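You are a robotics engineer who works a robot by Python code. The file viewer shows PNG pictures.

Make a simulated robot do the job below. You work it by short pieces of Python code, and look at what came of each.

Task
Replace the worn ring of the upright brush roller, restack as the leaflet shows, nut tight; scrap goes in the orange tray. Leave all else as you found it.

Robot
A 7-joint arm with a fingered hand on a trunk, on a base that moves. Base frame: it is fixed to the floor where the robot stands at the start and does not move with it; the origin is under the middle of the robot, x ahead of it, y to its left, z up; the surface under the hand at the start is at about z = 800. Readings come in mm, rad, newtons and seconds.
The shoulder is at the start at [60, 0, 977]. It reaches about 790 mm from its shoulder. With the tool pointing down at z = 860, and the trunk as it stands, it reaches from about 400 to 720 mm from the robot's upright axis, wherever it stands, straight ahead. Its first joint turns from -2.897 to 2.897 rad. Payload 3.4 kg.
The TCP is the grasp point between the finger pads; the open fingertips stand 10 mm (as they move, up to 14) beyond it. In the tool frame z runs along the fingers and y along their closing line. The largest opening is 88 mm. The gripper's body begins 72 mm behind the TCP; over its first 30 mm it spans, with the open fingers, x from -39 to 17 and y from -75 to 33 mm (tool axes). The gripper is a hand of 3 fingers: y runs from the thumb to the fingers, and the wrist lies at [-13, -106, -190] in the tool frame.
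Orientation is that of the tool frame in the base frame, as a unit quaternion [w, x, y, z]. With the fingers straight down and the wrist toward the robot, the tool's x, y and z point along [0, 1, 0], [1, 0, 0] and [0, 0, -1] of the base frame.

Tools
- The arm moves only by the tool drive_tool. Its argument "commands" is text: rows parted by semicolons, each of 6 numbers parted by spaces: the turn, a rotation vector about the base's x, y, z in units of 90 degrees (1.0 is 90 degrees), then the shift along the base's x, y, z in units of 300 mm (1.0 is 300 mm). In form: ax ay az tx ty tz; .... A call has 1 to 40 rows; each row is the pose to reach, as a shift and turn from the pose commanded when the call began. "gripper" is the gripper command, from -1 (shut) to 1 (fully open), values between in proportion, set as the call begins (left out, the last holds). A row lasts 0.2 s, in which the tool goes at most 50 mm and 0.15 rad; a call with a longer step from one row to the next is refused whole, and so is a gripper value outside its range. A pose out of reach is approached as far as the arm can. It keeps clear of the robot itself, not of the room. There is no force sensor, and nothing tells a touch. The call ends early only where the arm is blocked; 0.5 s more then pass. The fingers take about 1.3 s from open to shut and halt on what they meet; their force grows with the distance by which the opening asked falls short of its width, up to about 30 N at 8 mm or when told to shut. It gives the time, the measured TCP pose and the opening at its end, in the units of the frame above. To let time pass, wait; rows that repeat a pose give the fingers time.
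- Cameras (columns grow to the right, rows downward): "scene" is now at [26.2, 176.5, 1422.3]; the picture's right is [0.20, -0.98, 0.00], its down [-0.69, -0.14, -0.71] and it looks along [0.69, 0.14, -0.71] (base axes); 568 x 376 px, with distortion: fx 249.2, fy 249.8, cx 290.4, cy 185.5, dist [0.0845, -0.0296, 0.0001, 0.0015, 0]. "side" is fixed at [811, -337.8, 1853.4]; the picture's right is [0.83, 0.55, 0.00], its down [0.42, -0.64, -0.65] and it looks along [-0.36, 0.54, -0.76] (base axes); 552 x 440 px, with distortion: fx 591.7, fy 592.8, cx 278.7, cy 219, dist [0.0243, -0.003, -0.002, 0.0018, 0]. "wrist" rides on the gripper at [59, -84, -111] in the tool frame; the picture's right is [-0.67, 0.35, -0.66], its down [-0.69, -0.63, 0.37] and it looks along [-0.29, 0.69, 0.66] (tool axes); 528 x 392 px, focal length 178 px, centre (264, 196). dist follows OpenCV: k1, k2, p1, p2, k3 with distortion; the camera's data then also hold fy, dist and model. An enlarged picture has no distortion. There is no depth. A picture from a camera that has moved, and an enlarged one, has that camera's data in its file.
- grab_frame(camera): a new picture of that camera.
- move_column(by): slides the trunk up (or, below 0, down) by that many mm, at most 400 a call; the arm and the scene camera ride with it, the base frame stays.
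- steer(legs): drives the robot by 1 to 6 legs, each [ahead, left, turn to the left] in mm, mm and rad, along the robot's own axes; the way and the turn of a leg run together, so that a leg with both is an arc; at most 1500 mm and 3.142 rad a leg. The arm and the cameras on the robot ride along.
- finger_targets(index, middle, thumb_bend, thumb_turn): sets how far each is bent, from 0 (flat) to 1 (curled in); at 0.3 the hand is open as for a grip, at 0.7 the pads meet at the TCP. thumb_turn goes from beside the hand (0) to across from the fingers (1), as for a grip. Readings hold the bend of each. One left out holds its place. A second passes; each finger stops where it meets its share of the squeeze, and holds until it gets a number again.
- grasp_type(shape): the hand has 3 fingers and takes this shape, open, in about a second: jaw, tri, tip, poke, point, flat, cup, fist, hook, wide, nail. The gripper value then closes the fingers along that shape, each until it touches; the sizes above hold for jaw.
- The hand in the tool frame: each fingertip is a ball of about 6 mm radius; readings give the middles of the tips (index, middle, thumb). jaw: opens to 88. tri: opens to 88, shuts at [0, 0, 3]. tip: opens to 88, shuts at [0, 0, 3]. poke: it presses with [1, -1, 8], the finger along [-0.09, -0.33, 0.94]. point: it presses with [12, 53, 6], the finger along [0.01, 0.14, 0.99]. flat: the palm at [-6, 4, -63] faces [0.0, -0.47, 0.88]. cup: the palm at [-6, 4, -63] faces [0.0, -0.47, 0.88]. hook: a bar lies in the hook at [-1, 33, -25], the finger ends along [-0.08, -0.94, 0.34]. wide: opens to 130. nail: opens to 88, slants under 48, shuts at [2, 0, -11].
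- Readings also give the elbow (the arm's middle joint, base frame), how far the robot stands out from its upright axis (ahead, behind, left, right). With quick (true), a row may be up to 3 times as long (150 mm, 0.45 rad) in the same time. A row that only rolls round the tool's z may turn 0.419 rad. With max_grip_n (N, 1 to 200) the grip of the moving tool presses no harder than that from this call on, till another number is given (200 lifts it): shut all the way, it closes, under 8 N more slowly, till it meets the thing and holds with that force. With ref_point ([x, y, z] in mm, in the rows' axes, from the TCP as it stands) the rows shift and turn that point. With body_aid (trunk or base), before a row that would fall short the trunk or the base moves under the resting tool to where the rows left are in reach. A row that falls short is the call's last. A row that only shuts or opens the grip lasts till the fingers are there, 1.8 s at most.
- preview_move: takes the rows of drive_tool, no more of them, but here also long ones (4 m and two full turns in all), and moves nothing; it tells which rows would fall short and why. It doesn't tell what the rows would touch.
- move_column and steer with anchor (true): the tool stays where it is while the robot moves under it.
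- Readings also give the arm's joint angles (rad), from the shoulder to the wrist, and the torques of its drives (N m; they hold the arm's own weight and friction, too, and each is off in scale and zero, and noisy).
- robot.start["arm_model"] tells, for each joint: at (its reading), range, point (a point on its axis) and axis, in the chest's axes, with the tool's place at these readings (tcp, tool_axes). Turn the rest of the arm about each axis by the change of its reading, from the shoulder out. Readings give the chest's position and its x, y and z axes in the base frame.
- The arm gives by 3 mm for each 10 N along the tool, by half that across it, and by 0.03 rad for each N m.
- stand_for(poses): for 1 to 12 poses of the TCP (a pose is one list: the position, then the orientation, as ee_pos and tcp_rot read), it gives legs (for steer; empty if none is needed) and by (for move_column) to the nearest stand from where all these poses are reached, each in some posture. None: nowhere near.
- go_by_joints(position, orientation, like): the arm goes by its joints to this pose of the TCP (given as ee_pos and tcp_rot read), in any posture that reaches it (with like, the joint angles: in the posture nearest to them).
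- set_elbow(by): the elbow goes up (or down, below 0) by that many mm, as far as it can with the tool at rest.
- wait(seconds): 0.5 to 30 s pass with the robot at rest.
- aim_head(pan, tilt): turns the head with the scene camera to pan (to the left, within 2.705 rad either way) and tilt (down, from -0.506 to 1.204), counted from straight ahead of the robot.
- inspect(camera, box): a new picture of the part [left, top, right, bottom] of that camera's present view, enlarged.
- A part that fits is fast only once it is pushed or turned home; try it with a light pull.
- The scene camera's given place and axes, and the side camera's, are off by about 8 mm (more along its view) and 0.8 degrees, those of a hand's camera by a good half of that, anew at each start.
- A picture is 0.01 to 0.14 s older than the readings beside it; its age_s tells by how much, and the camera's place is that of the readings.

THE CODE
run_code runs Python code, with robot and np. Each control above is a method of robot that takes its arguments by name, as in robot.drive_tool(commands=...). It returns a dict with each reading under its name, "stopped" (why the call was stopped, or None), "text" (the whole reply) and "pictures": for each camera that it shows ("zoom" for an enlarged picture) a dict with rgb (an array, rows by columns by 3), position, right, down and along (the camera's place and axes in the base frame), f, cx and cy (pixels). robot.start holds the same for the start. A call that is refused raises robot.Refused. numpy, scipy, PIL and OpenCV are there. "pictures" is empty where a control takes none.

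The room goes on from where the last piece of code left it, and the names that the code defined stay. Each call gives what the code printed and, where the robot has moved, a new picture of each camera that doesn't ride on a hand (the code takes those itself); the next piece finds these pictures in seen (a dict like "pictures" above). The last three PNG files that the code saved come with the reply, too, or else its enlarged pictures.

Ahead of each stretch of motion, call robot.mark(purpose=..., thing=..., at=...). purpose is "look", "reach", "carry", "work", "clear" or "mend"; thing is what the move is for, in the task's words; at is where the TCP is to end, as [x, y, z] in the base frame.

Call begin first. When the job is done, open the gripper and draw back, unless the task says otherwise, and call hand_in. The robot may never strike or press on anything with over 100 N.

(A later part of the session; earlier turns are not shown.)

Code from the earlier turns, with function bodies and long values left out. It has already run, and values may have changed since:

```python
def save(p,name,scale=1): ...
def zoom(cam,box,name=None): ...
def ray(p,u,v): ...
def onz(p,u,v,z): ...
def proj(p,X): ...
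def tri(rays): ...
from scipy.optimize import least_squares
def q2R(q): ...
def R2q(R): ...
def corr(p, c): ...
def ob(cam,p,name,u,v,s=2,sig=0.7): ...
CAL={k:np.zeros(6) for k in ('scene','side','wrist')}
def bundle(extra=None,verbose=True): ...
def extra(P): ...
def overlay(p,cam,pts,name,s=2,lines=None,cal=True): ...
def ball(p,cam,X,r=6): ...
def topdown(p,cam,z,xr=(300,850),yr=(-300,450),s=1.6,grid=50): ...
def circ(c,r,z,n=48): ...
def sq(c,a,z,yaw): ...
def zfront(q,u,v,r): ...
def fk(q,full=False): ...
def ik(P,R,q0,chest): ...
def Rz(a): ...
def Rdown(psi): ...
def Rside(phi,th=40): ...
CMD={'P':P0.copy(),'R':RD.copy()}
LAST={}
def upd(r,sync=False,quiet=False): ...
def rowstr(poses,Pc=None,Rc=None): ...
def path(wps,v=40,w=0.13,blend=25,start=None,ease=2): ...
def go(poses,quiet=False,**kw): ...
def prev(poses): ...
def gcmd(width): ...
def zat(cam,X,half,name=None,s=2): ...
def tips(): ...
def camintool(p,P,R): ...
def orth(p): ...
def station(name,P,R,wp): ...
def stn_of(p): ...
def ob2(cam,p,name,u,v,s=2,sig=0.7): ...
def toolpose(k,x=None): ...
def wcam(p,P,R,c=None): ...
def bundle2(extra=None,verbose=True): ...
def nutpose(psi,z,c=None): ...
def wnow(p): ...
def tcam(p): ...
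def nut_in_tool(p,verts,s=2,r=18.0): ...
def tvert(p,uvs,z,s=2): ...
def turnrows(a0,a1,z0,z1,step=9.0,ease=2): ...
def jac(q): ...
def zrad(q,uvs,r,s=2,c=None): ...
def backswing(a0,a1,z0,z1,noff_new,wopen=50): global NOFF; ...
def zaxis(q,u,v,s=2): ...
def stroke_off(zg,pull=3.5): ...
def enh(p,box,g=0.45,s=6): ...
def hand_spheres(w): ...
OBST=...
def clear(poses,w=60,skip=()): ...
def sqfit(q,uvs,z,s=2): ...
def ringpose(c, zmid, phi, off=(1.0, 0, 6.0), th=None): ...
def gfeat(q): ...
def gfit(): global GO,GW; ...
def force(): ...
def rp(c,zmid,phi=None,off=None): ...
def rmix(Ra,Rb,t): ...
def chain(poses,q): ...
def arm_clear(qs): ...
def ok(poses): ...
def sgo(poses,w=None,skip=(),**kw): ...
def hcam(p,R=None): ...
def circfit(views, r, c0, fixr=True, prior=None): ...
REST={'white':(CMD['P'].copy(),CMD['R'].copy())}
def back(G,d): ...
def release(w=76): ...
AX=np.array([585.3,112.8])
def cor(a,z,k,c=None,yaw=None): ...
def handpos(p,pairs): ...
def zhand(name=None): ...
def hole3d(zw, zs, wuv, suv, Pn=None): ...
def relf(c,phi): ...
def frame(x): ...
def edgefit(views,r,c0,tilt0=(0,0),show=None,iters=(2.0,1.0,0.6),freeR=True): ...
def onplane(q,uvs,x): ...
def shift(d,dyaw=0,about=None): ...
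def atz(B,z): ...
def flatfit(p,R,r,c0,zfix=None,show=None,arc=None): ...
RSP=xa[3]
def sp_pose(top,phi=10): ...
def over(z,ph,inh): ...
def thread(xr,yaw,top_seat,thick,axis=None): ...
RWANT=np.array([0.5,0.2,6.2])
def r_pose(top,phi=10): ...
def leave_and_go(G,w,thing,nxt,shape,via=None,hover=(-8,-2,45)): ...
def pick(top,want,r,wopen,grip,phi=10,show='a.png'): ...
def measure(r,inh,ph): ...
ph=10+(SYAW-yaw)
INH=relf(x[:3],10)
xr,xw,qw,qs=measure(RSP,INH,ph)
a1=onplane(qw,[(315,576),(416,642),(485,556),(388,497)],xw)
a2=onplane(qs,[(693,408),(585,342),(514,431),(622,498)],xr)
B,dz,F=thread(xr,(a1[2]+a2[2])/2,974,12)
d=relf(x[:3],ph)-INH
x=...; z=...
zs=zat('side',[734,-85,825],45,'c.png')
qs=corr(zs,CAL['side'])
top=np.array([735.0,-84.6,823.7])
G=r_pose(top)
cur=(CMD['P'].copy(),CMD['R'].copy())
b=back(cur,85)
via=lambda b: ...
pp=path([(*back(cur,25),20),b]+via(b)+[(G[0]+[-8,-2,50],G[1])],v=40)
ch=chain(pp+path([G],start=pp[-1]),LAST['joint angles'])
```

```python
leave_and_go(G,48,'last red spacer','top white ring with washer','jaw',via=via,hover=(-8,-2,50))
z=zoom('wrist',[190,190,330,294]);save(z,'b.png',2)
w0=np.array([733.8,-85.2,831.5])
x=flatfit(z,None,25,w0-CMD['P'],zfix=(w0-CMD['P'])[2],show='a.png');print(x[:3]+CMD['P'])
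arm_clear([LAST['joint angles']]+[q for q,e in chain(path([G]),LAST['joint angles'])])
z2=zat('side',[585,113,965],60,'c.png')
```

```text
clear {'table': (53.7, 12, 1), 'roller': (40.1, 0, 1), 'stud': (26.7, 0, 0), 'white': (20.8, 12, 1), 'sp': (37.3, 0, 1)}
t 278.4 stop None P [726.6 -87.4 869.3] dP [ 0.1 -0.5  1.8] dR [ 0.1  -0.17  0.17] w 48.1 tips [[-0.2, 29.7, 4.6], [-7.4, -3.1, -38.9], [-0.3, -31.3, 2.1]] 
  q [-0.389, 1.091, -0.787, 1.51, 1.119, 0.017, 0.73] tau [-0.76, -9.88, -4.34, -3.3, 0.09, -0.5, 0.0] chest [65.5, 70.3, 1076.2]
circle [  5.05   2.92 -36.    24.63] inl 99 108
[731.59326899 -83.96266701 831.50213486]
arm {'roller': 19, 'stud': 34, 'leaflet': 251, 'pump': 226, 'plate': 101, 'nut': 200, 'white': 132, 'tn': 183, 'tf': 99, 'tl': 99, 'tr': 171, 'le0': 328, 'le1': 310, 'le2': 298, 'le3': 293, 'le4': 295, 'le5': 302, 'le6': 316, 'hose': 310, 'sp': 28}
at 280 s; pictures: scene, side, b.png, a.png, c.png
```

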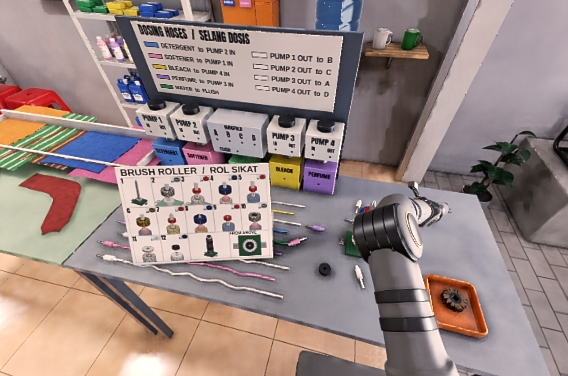

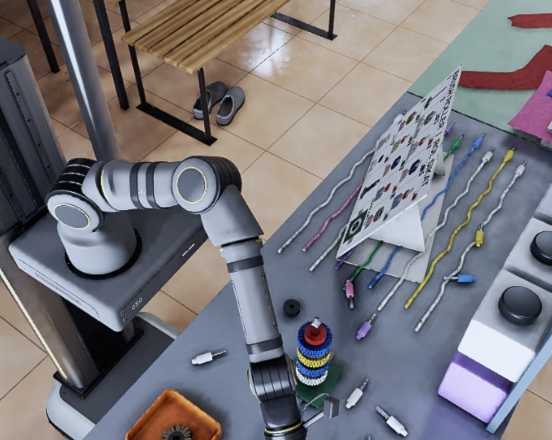

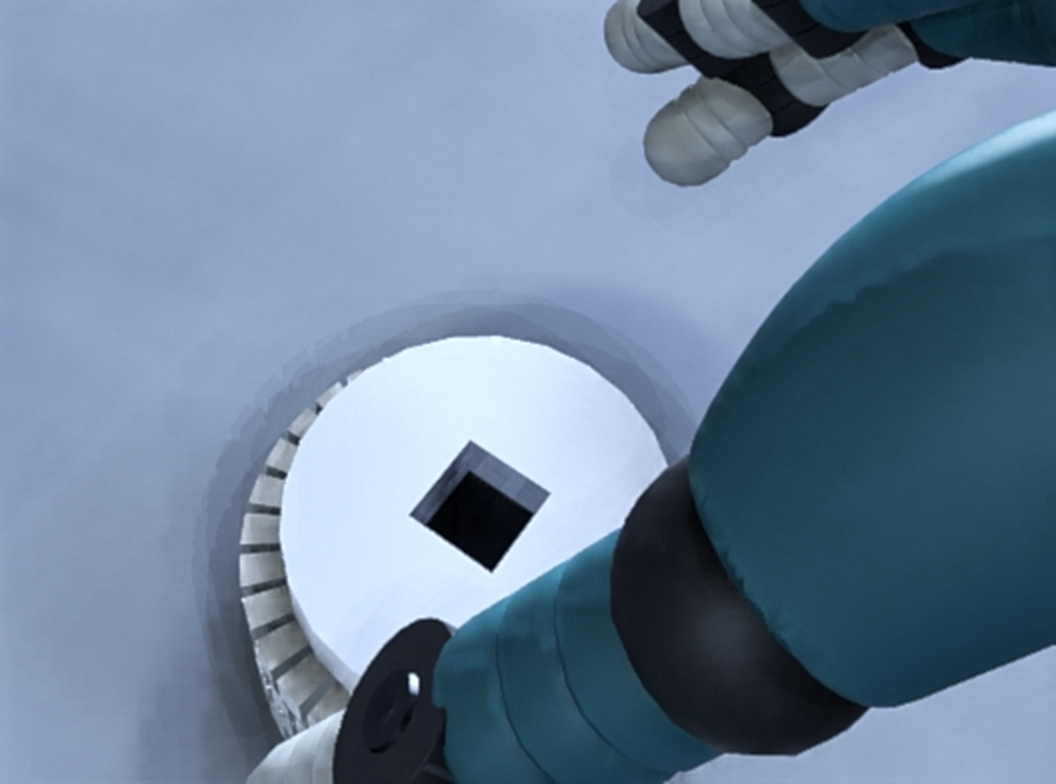

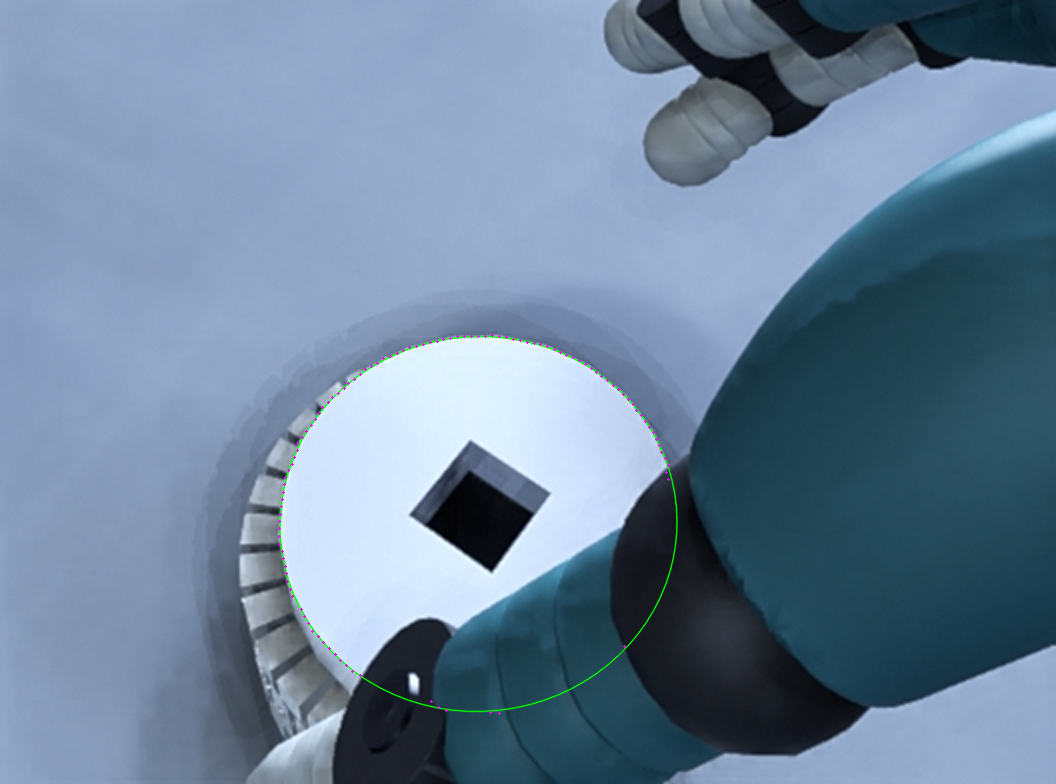

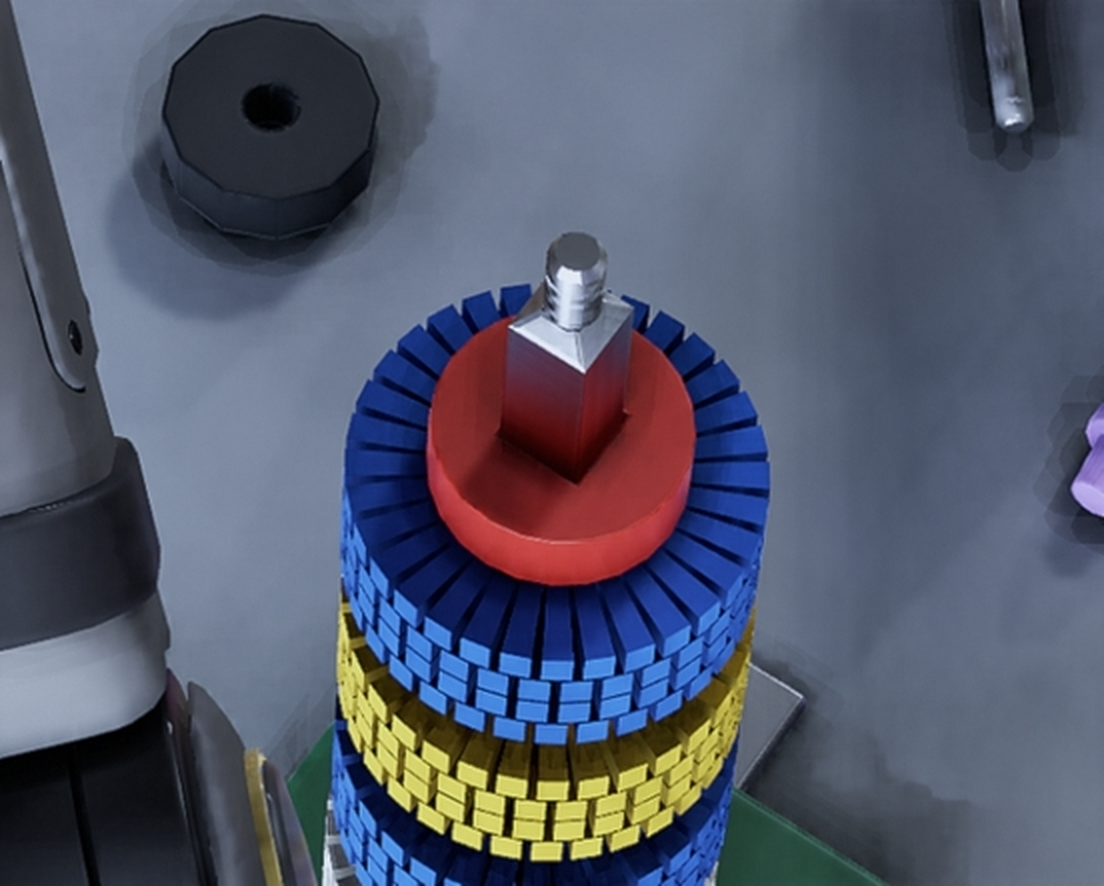

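```python
x=flatfit(z,None,25,[5,2.9,-37.8]);q=hcam(z)
x=flatfit(z,None,25,x[:3],zfix=-37.8)
print('washer',x[:3]+np.array(LAST['ee_pos']),sqfit(q,[(409,515),(492,573),(551,493),(470,440)],x[2]))
pts=[(347,378),(318,402),(289,432),(266,468),(249,505),(241,548),(241,596),(251,642)]
H=np.array([onz(q,u/2,v/2,x[2]-8) for u,v in pts])
s=least_squares(lambda c:np.linalg.norm(H[:,:2]-c,axis=1)-29,x[:2]);print(s.x,s.fun.round(2),'washer off',x[:2]-s.x)
print(s.x+np.array(LAST['ee_pos'][:2]))
```

```text
circle [  5.61   1.93 -38.25  25.  ] inl 98 110
circle [  5.49   2.14 -37.8   24.93] inl 99 110
washer [732.48919693 -84.66462573 831.70240675] (array([  5.53,   2.11, -37.8 ]), [(12.8, -2.9), (12.83, -2.9), (12.8, -2.7), (12.78, -2.9)])
[6.56688277 3.36985376] [ 0.36 -0.06 -0.11 -0.22 -0.02 -0.09  0.04  0.23] washer off [-1.07768584 -1.23447949]
[733.56688277 -83.43014624]
at 280 s; pictures: none, as the robot has not moved
```

```python
top=np.array([733.7,-83.6,823.7]);G=r_pose(top)
woff=np.array([-1.1,-1.2,8.0])
sgo(path([(G[0]+[0,0,18],G[1],16),(*G,7)]),gripper=gcmd(74))
z=zhand('b.png');x=flatfit(z,None,24.95,Rz(10)@RWANT+woff,show='a.png');print('ring rel',relf(x[:3]-woff,10),'want',RWANT)
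```

```text
t 281.3 stop None P [734.4 -84.  818.4] dP [ 1.2 -0.1  0.9] dR [ 0.09 -0.03  0.16] w 74.2 tips [[4.8, 42.7, 3.8], [-8.6, 43.4, 2.8], [-0.3, -43.3, 1.6]] 
  q [-0.332, 1.218, -0.707, 1.41, 1.134, -0.049, 0.757] tau [0.15, -10.55, -3.81, -3.3, -0.06, -0.63, -0.06] chest [65.6, 70.3, 1076.2]
circle [-0.81 -1.51 13.82 24.95] inl 124 137
ring rel [ 0.23 -0.36  5.82] want [0.5 0.2 6.2]
at 281 s; pictures: scene, side, b.png, a.png
```

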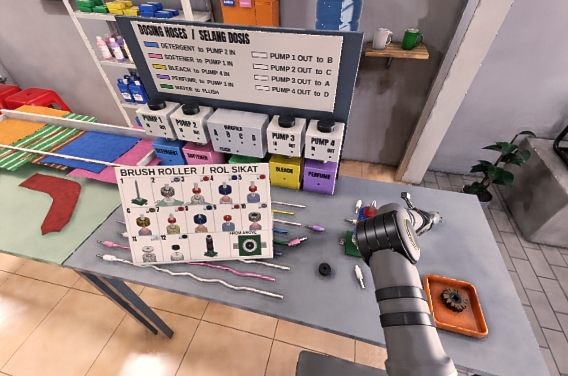

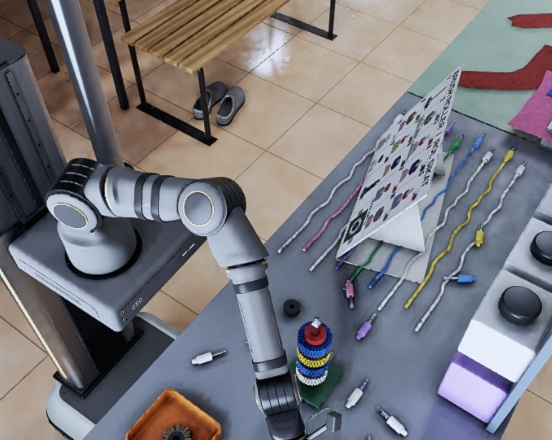

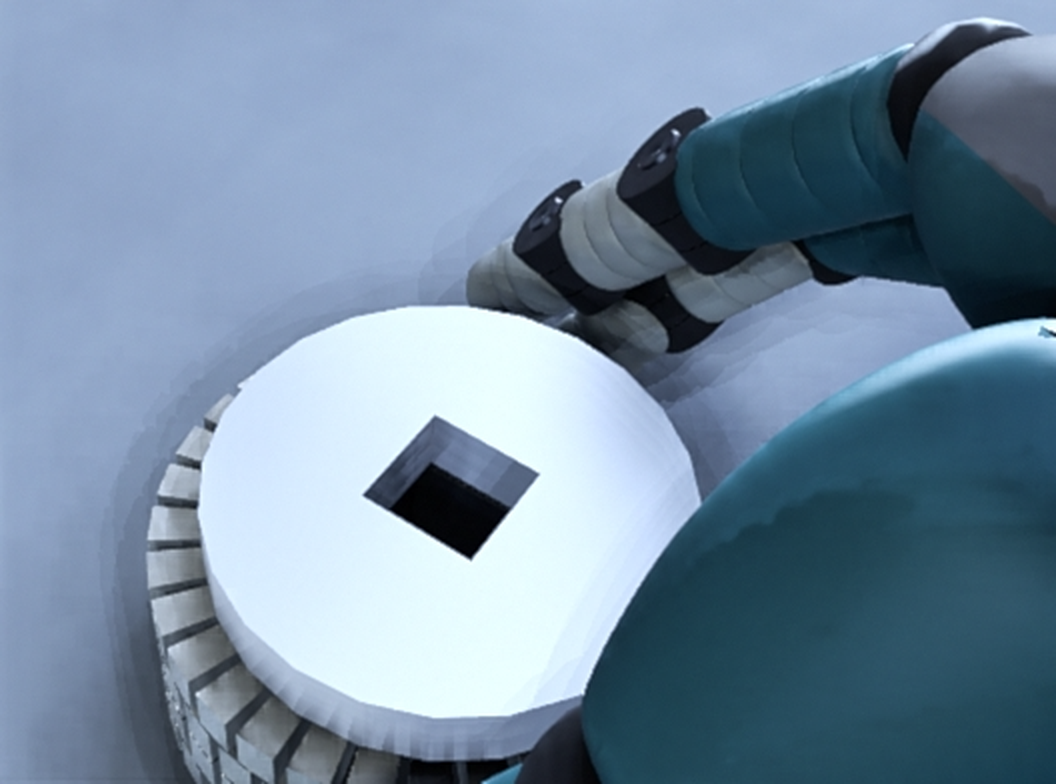

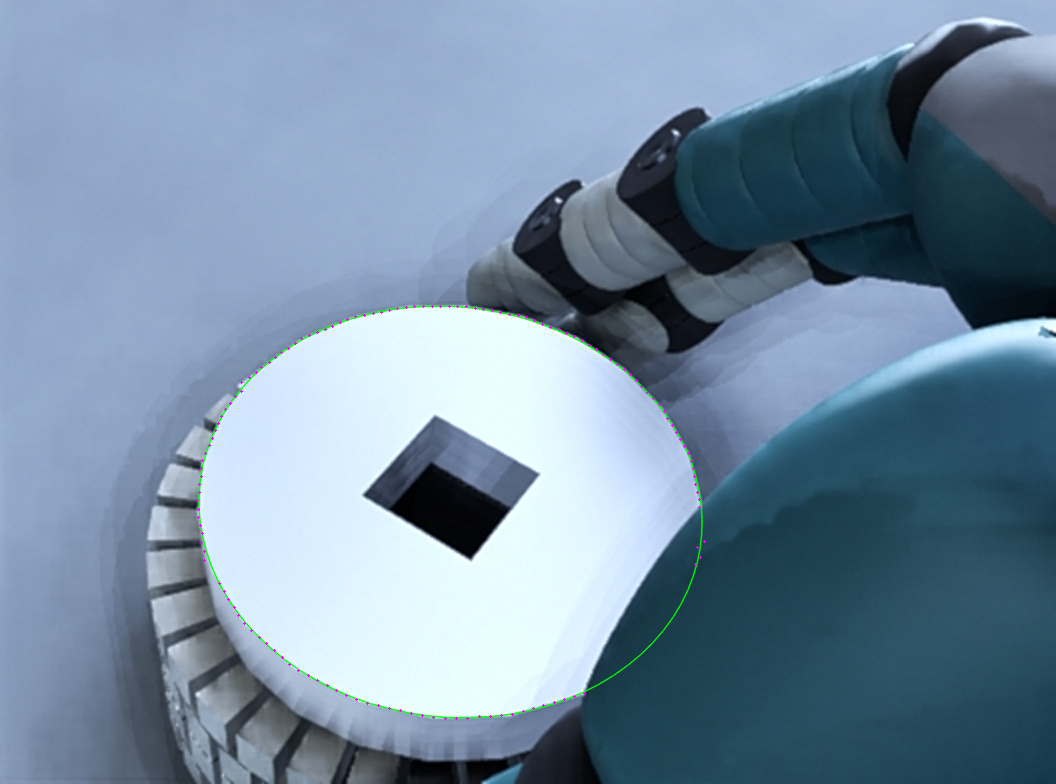

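```python
zpre=z
go([(CMD['P'],CMD['R'])],gripper=-1,max_grip_n=14);print(force())
z=zhand('b.png');x=flatfit(z,None,24.95,Rz(10)@RWANT+woff);print('washer rel',relf(x[:3],10))
zg=z;xg=x
z2=zoom('wrist',[218,204,278,264]);save(z2,'c.png',2)
```

```text
t 282.9 stop None P [734.5 -84.  818.4] dP [ 1.3 -0.1  0.9] dR [ 0.07 -0.28  0.27] w 54.1 tips [[5.0, 32.7, 4.3], [-9.0, 33.6, 3.5], [0.4, -32.8, 2.7]] 
  q [-0.332, 1.218, -0.707, 1.41, 1.133, -0.051, 0.756] tau [-0.27, -10.75, -4.34, -3.21, 0.05, -0.64, -0.04] chest [65.6, 70.3, 1076.2]
(array([-0.4,  0.4,  0.1]), array([ 0.08,  0.12, -0.21, -0.02,  0.12, -0.12, -0.02]))
circle [-1.22 -1.11 13.91 24.95] inl 117 135
washer rel [-1.39 -0.88 13.91]
at 283 s; pictures: scene, side, b.png, c.png
```

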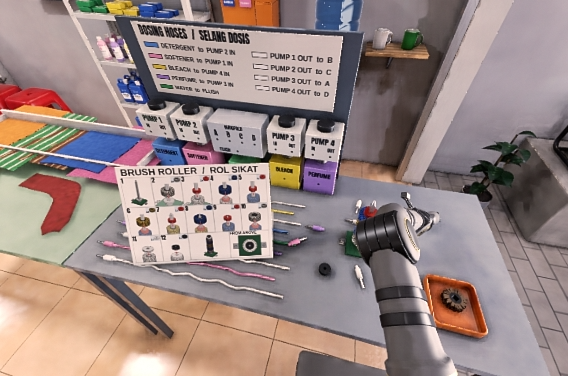

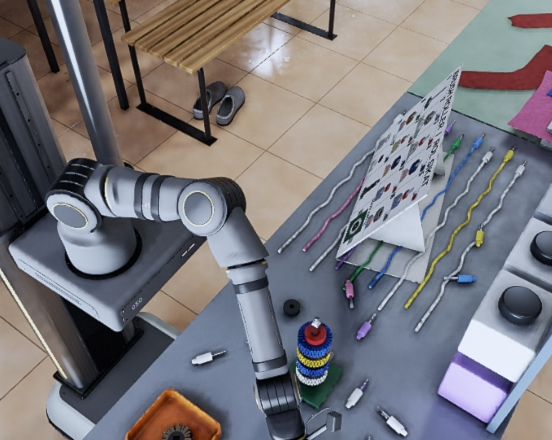

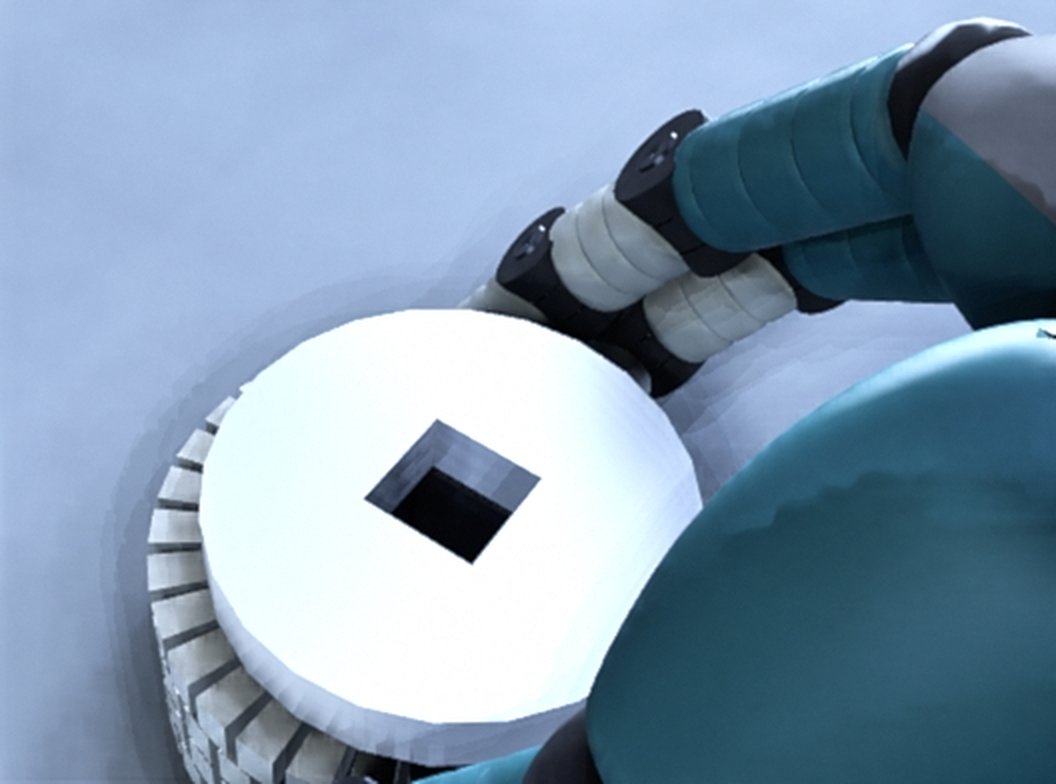

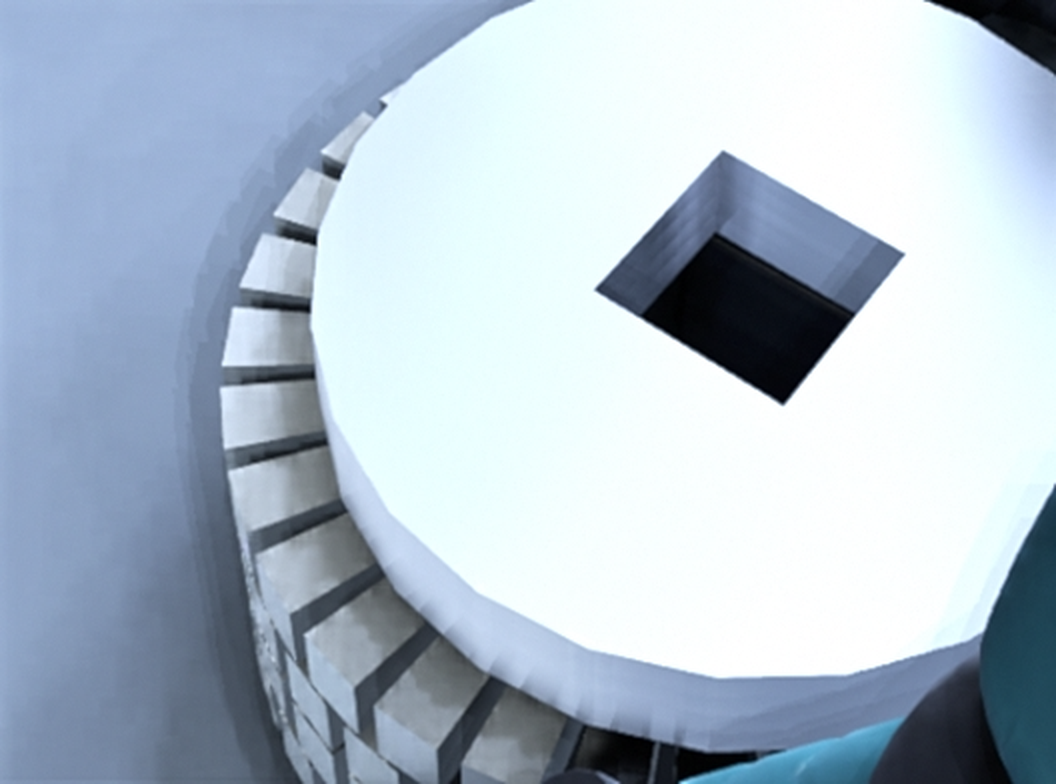

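```python
def bristles(q,pairs,zz,c0):
    H=np.array([[onz(q,u/2,v/2,zz) for u,v in p] for p in pairs]);A=H.reshape(-1,3)
    s=least_squares(lambda c:np.linalg.norm(A[:,:2]-c[:2],axis=1)-c[2],[*c0,29]);
    s2=least_squares(lambda c:np.linalg.norm(A[:,:2]-c,axis=1)-29,c0)
    M=H.mean(1)[:,:2]-s2.x;a=np.degrees(np.arctan2(M[:,1],M[:,0]))
    print('free',s.x.round(2),'r29',s2.x.round(2),s2.fun.std().round(2),a.round(1),np.diff(a).round(1))
    return s2.x,a
pw=[((323,151),(367,112)),((274,215),(308,168)),((240,286),(262,234)),((222,366),(233,307)),((224,449),(220,387)),((249,535),(229,470)),((291,614),(257,553)),((356,688),(305,633)),((438,752),(375,703))]
c,a=bristles(hcam(z2),pw,xg[2]-8,[0,0]);print('washer off',xg[:2]-c)
print(sqfit(hcam(z2),[(595,290),(784,406),(906,254),(724,150)],xg[2]))
pb=[((140,540),(144,502)),((151,495),(164,458)),((172,452),(190,421)),((199,415),(224,389)),((233,383),(262,361)),((271,356),(306,346)),((316,341),(350,332)),((362,330),(397,328)),((408,327),(443,329))]
cb,ab=bristles(hcam(zg),pb,6.5,[0,0]);print(sqfit(hcam(zg),[(336,543),(445,609),(511,521),(410,461)],6.5))
```

```text
free [ 0.3  -0.12 28.79] r29 [ 0.12 -0.27] 0.06 [-2.6  8.8 20.  31.3 42.5 53.8 64.9 76.2 87.4] [11.4 11.2 11.2 11.2 11.4 11.1 11.3 11.3]
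washer off [-1.34475933 -0.8355655 ]
(array([-1.28, -1.09, 13.91]), [(12.9, -3.4), (12.91, -3.2), (12.88, -3.5), (12.92, -3.3)])
free [ 1.58 -0.16 28.47] r29 [ 1.   -0.02] 0.21 [ 31.4  20.    8.6  -2.8 -14.3 -25.3 -36.5 -47.6 -58.5] [-11.4 -11.4 -11.4 -11.5 -11.  -11.1 -11.1 -10.9]
(array([0.79, 0.21, 6.5 ]), [(13.3, -2.1), (12.8, -1.6), (12.99, -3.6), (13.13, -3.0)])
at 283 s; pictures: none, as the robot has not moved
```

```python
OBST.pop('white',None)
INH=relf(np.array([0.2,-0.25,xg[2]-8]),10);ph=10.4
robot.mark(purpose='carry',thing='top white ring with washer',at=list(over(998,ph,INH)[0]))
P0,R0=CMD['P'].copy(),CMD['R']
pp=path([(P0+[0,0,14],R0,7),(np.array([712,-78,965.]),R0,18)],ease=3)
sgo(pp,54)
z=zhand('b.png');x=flatfit(z,None,24.95,xg[:3]);print('washer moved',(x-xg).round(2))
Pn=np.array(LAST['ee_pos']);xw=edgefit([(wcam(z,Pn,q2R(LAST['tcp_rot'])),z)],24.95,Pn+x[:3])
z2=zoom('wrist',[218,204,278,264]);save(z2,'c.png',2)
```

```text
clear {'table': (4.9, 0, 1), 'roller': (34.2, 0, 15), 'stud': (52.5, 6, 15), 'sp': (44.9, 3, 15)}
t 286.1 stop None P [711.5 -78.9 966.1] dP [-0.5 -0.9  1.1] dR [ 0.07 -0.28  0.27] w 50.1 tips [[5.3, 32.0, 2.9], [-9.3, 31.8, 2.6], [-0.1, -32.5, 1.6]] 
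  q [-0.625, 0.986, -1.115, 1.627, 1.107, 0.251, 0.777] tau [-0.68, -9.47, -5.48, -3.21, 0.12, -0.61, -0.07] chest [65.5, 70.3, 1076.7]
circle [-1.8  -0.99 14.21 24.95] inl 97 136
washer moved [-0.58  0.12  0.3  -0.  ]
centre [709.62 -79.82 980.32] lean (deg toward +x,+y) [-1.2  0.5] r 24.8 inl 91 106
at 286 s; pictures: scene, side, b.png, c.png
```

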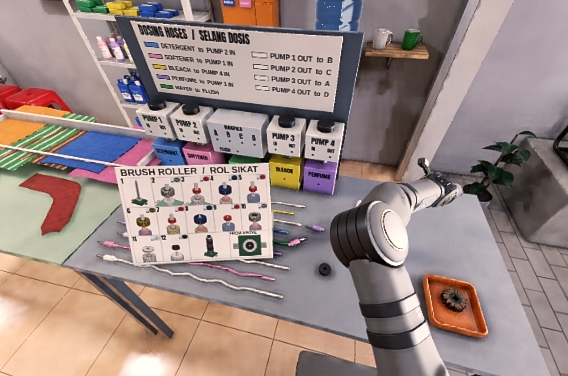

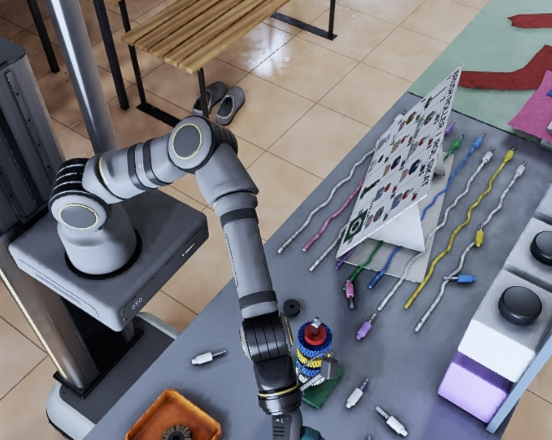

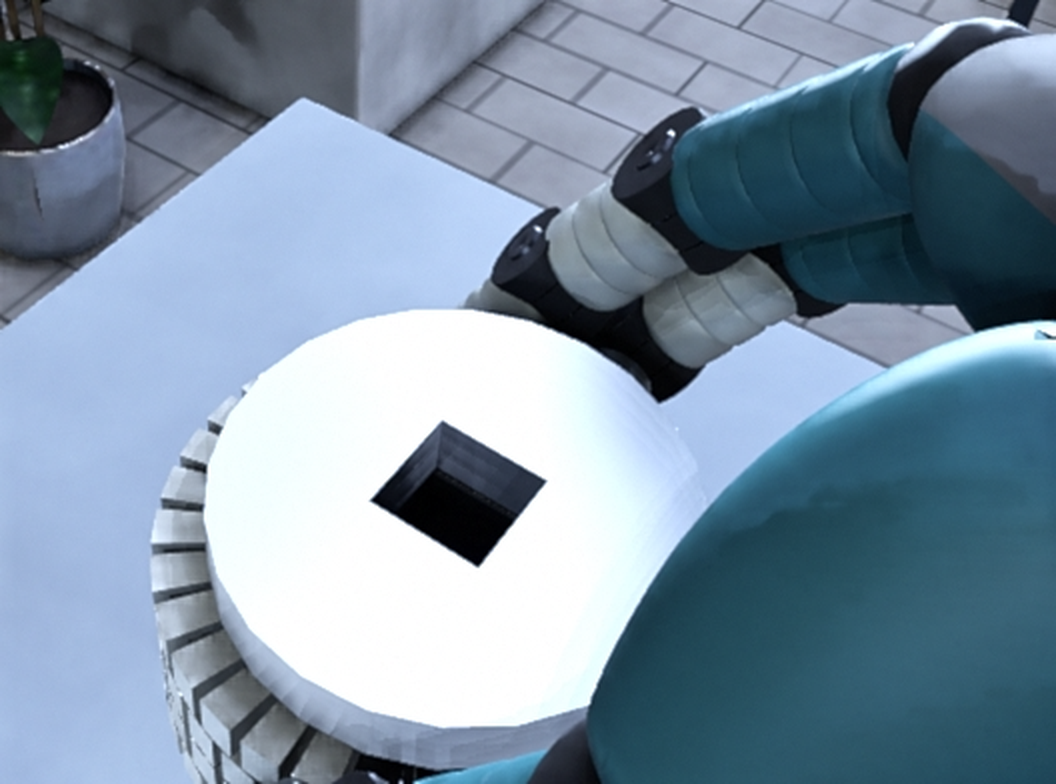

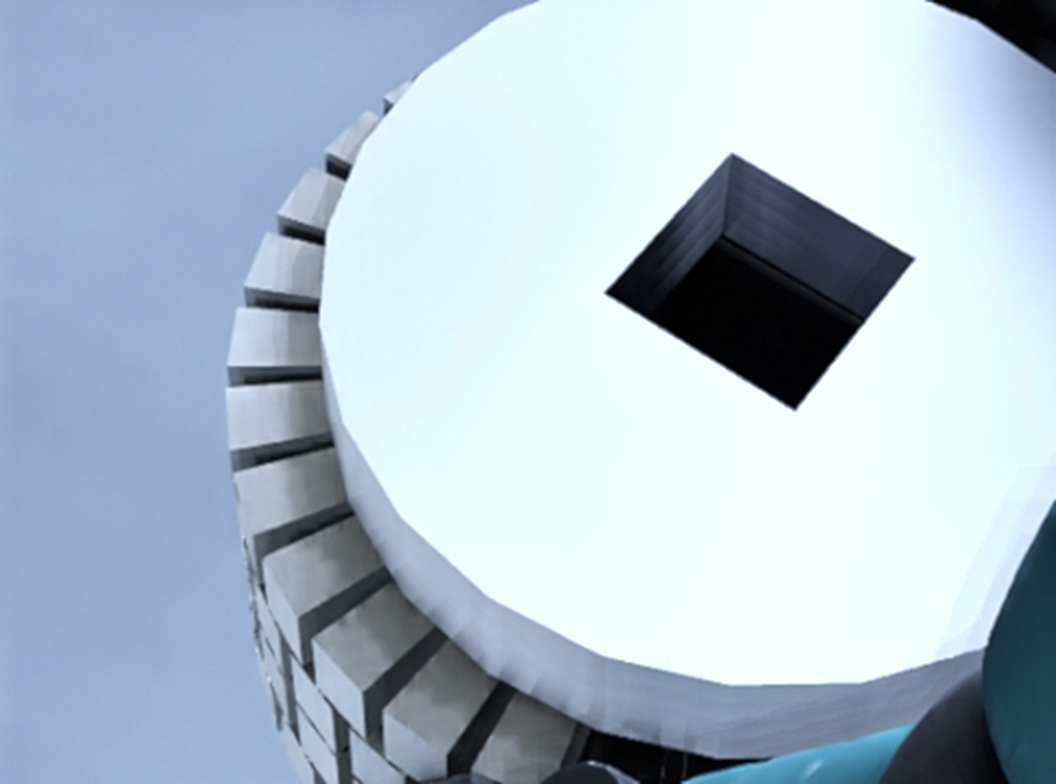

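```python
INH=relf(np.array([-0.1,-0.2,6.1]),10)
RL=Rside(ph,38.7)
pp=path([(np.array([668,-10,1035.]),RL),(np.array([610,80,1052.]),RL),(over(1056,ph,INH)[0],RL,12),(over(1047,ph,INH)[0],RL,8)],v=17,ease=3)
print(len(pp))
sgo(pp,54)
WINH=relf(x[:3],10)
xr,xw,qw,qs=measure(24.95,WINH,ph)
z2=zoom('wrist',[218,204,278,264]);save(z2,'a.png',2)
```

```text
21
clear {'stud': (22.0, 20, 1), 'sp': (53.9, 20, 1)}
t 290.6 stop None P [ 584.9  113.  1041.1] dP [-0.5 -0.   0.2] dR [-0.19 -0.15 -0.13] w 50.8 tips [[4.6, 30.9, 3.5], [-9.3, 31.8, 2.6], [-1.3, -32.5, 1.4]] 
  q [-1.616, 1.166, -1.731, 2.066, 0.841, 0.646, 1.309] tau [-0.67, -5.18, -5.73, -2.06, -0.05, -0.72, 0.01] chest [65.0, 70.8, 1076.6]
centre [ 583.    113.23 1055.37] lean (deg toward +x,+y) [0.2 1. ] r 24.72 inl 91 102
centre [ 583.93  112.47 1055.37] lean (deg toward +x,+y) [-0.3  0.4] r 24.79 inl 87 110
at 291 s; pictures: scene, side, b.png, c.png, a.png
```

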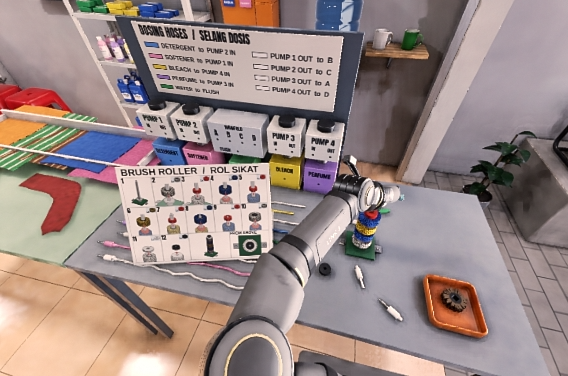

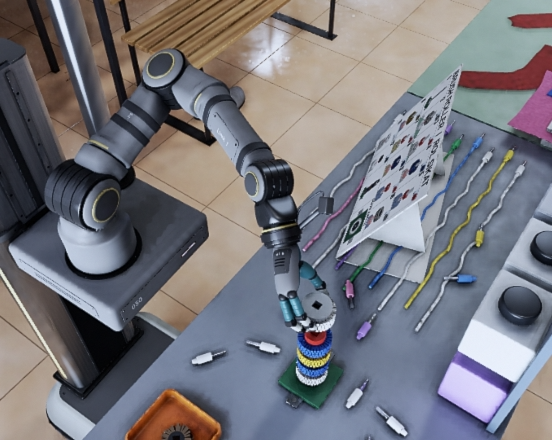

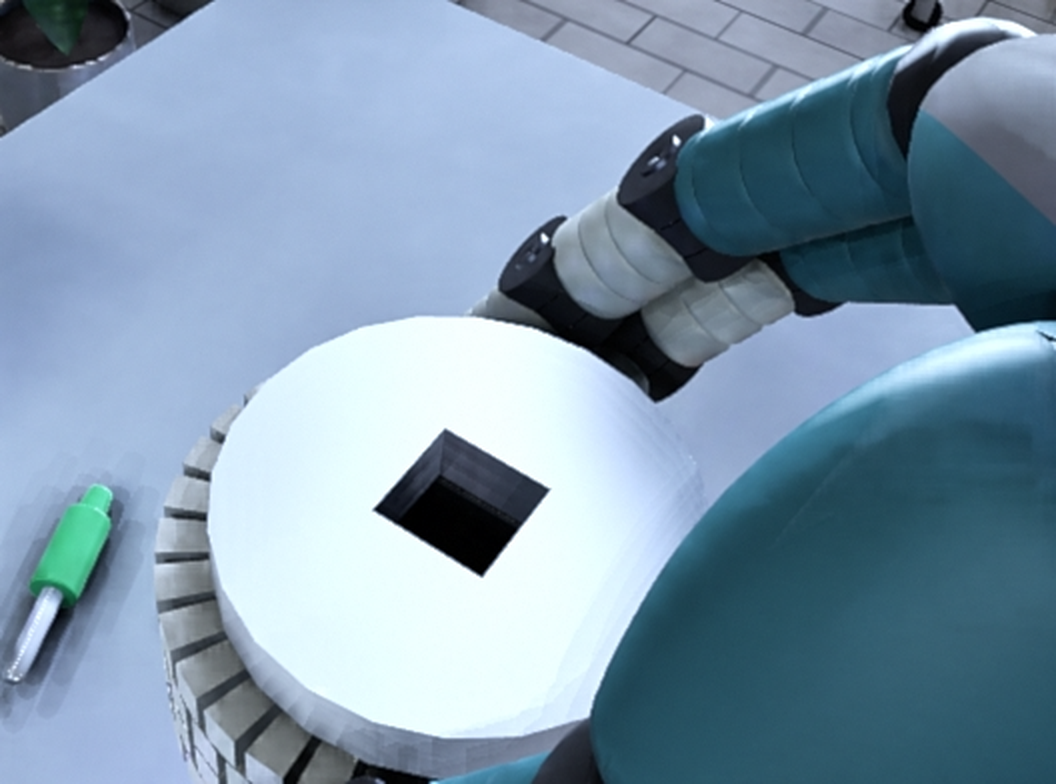

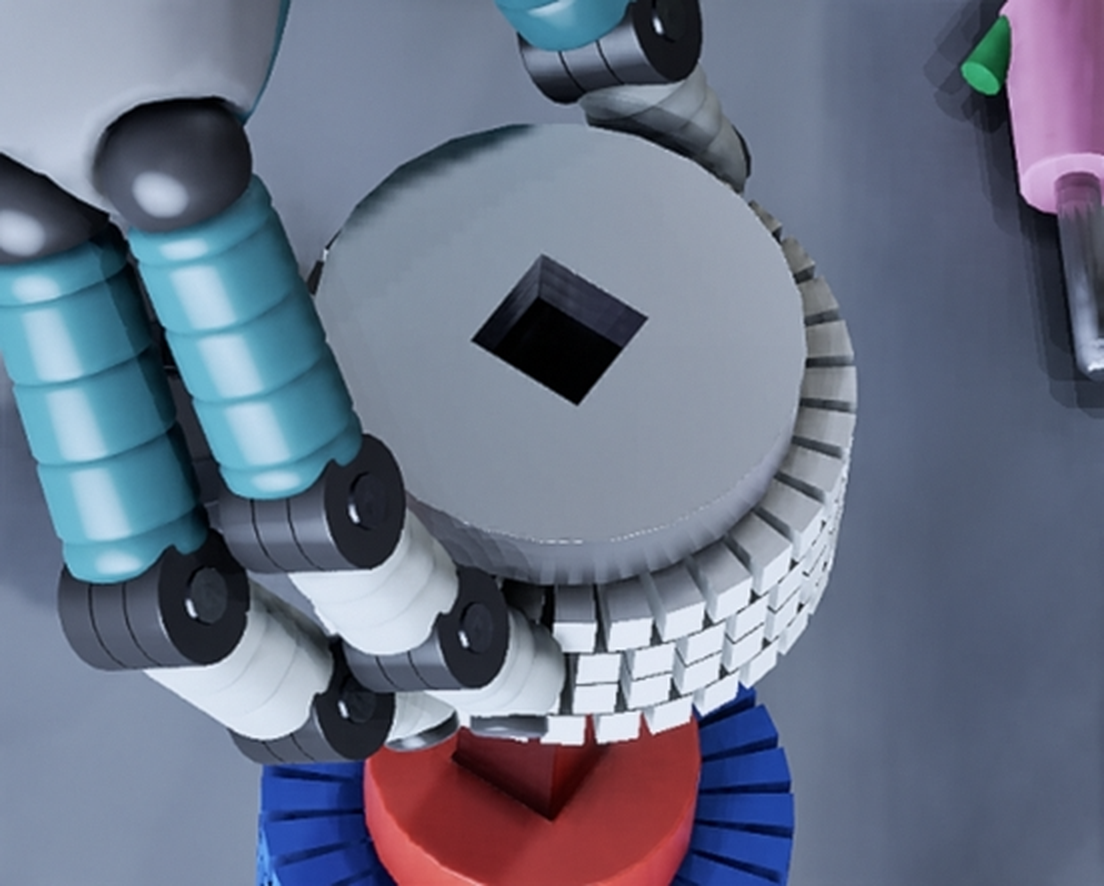

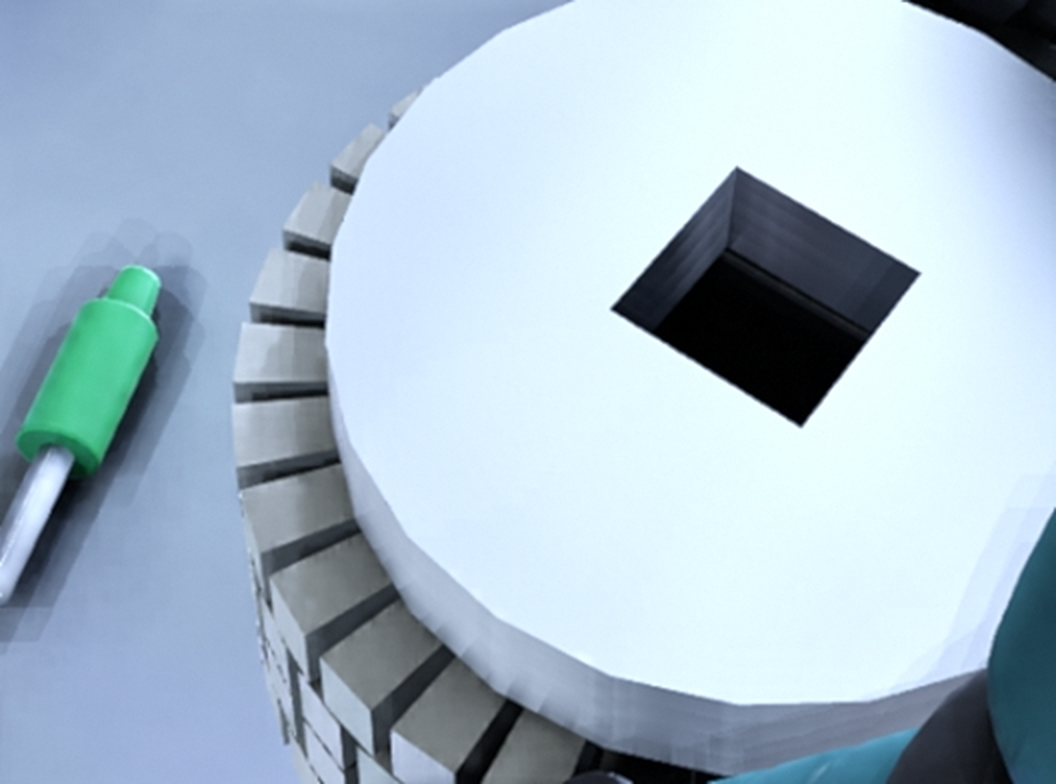

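```python
x=flatfit(zhand(),None,24.95,xg[:3]);
pw=[((331,165),(373,124)),((284,228),(317,182)),((249,301),(271,249)),((234,381),(242,323)),((238,466),(233,404)),((262,553),(243,489)),((305,636),(271,573)),((371,710),(320,655))]
c,a=bristles(hcam(z2),pw,x[2]-8,[0,0]);wo=x[:2]-c;print('washer off',wo)
print(sqfit(hcam(z2),[(611,309),(801,428),(921,273),(738,166)],x[2]))
a1=onplane(qw,[(373,510),(482,577),(551,490),(446,429)],xw);a2=onplane(qs,[(649,317),(543,254),(471,340),(578,406)],xr);print(a1,a2)
ps=[((829,477),(848,441)),((852,404),(855,367)),((852,358),(846,322)),((840,308),(826,278)),((797,535),(822,503)),((760,567),(791,540)),((715,595),(751,577)),((666,615),(703,603)),((611,623),(651,617)),((553,623),(596,623))]
c2,a2b=bristles(qs,ps,xr[2]-8,AX);print(xr[:2]-c2)
```

```text
circle [-2.53 -0.29 14.15 24.95] inl 109 130
free [-1.14  0.67 28.79] r29 [-1.32  0.54] 0.06 [-1.8  9.5 20.7 31.8 42.9 54.2 65.2 76.3] [11.2 11.3 11.  11.1 11.3 11.  11.1]
washer off [-1.20648935 -0.82741088]
(array([-2.41, -0.2 , 14.15]), [(12.78, -3.1), (12.97, -2.6), (12.8, -3.1), (12.96, -2.5)])
(array([ 582.91,  113.22, 1055.37]), array([-2.6, -3.4, -2.9, -3.3]), -3.1) (array([ 584.  ,  112.57, 1055.37]), array([-2.5, -3.4, -3.2, -2.6]), -2.9)
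free [584.87 113.01  29.21] r29 [585.12 113.  ] 0.18 [ 12.8  30.5  41.2  52.5  -2.5 -13.2 -24.7 -35.7 -46.6 -57.8] [ 17.7  10.7  11.3 -55.  -10.7 -11.5 -11.1 -10.9 -11.2]
[-1.19319211 -0.53097389]
at 291 s; pictures: 536_zoom.png
```

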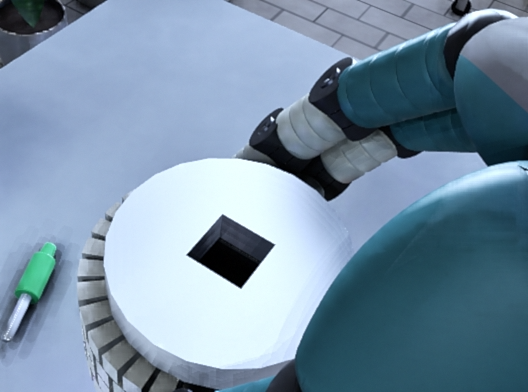

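```python
xring=xr.copy();xring[:3]=[585.1,113.15,xr[2]-8]
n=frame(xring)[:,2];bot=xring[:3]-24*n
B=shift([*(AX-(0.7*bot+0.3*xring[:3])[:2]+[0.1,0.1]),0],0.3);dz=CMD['P'][2]-xring[2];print(B[0]-CMD['P'],dz)
x0=x.copy()
sgo(path([(*atz(B,CMD['P'][2]-5),6),(*atz(B,1011+dz),5)]));F=force()[0];print(F)
z=zhand('b.png');x=flatfit(z,None,24.95,x0[:3]);print('washer moved',(x-x0).round(2))
```

```text
[ 0.27359537 -0.03567182  0.        ] -6.470429116920059
t 293.1 stop None P [ 585.6  113.2 1003. ] dP [-0.1  0.2 -1.5] dR [-0.23 -0.16  0.04] w 49.7 tips [[4.5, 32.4, 3.3], [-9.3, 31.8, 2.6], [-0.4, -32.1, 2.0]] 
  q [-1.606, 1.178, -1.63, 2.11, 0.897, 0.548, 1.314] tau [-0.51, -5.27, -5.61, -2.01, -0.03, -0.7, -0.03] chest [65.0, 70.8, 1076.6]
[-0.8  0.1  0. ]
circle [-2.17 -0.94 13.91 24.95] inl 119 132
washer moved [ 0.35 -0.65 -0.24  0.  ]
at 293 s; pictures: scene, side, b.png
```

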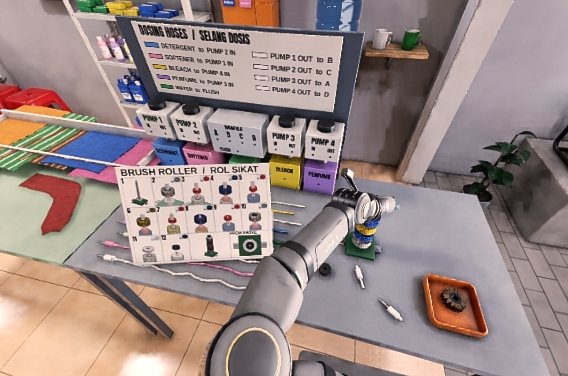

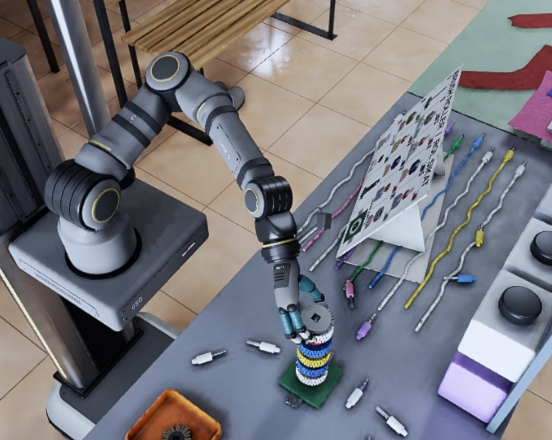

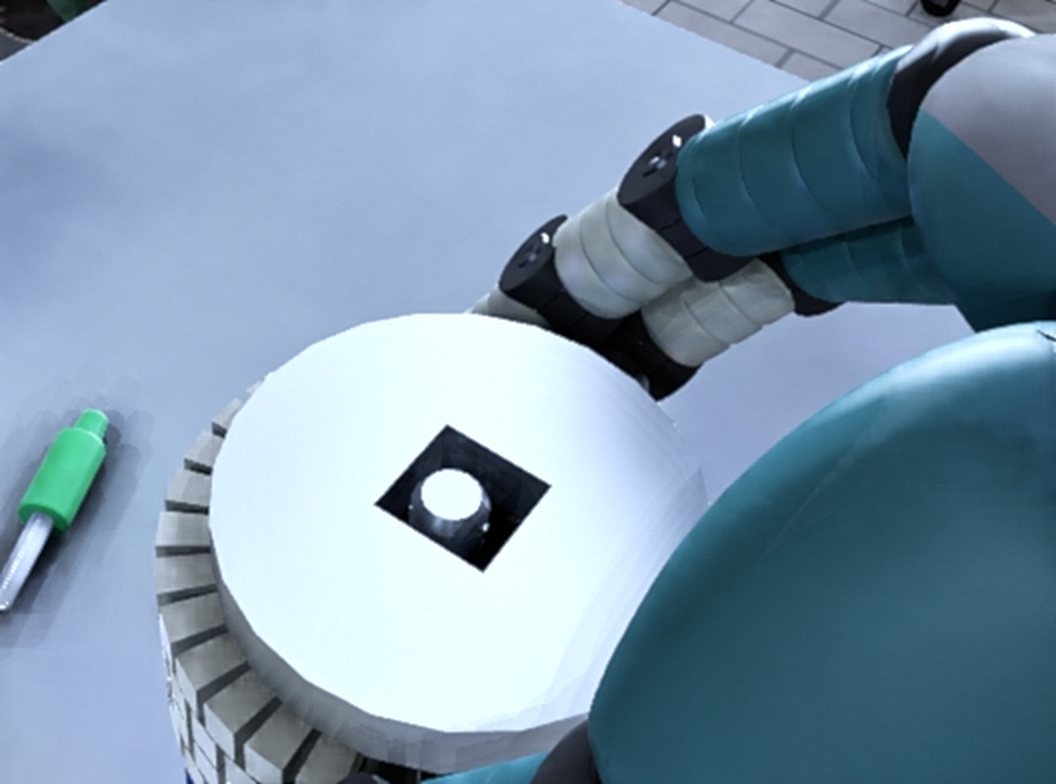

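```python
sgo(path([(*atz(B,997.6+dz),3.5)]));print(force())
z=zhand('b.png');x=flatfit(z,None,24.95,x0[:3]+[1,0.3,0]);print('washer moved',(x-x0).round(2))
zs=zat('side',[585,113,1000],45,'c.png');qs=corr(zs,CAL['side'])
xs=edgefit([(qs,zs)],24.8,np.array([585.3,112.8,1005.5]))
```

```text
t 294.7 stop None P [585.5 114.1 992.5] dP [-0.2  1.1  1.4] dR [-0.22 -0.26  0.04] w 50.1 tips [[5.1, 30.8, 3.8], [-9.3, 31.8, 2.6], [0.6, -33.2, 2.0]] 
  q [-1.599, 1.185, -1.593, 2.122, 0.916, 0.518, 1.319] tau [-0.73, -6.36, -5.09, -1.69, -0.05, -0.46, -0.1] chest [65.1, 70.3, 1075.8]
(array([ 0.5, -0.5,  0.6]), array([-0.38, -0.48,  0.45,  0.59,  0.12,  0.03, -0.08]))
circle [-1.27 -0.59 14.46 24.95] inl 120 136
washer moved [ 1.25 -0.3   0.3   0.  ]
centre [ 584.73  112.64 1005.5 ] lean (deg toward +x,+y) [0.  0.4] r 24.82 inl 96 116
at 295 s; pictures: scene, side, b.png, c.png
```

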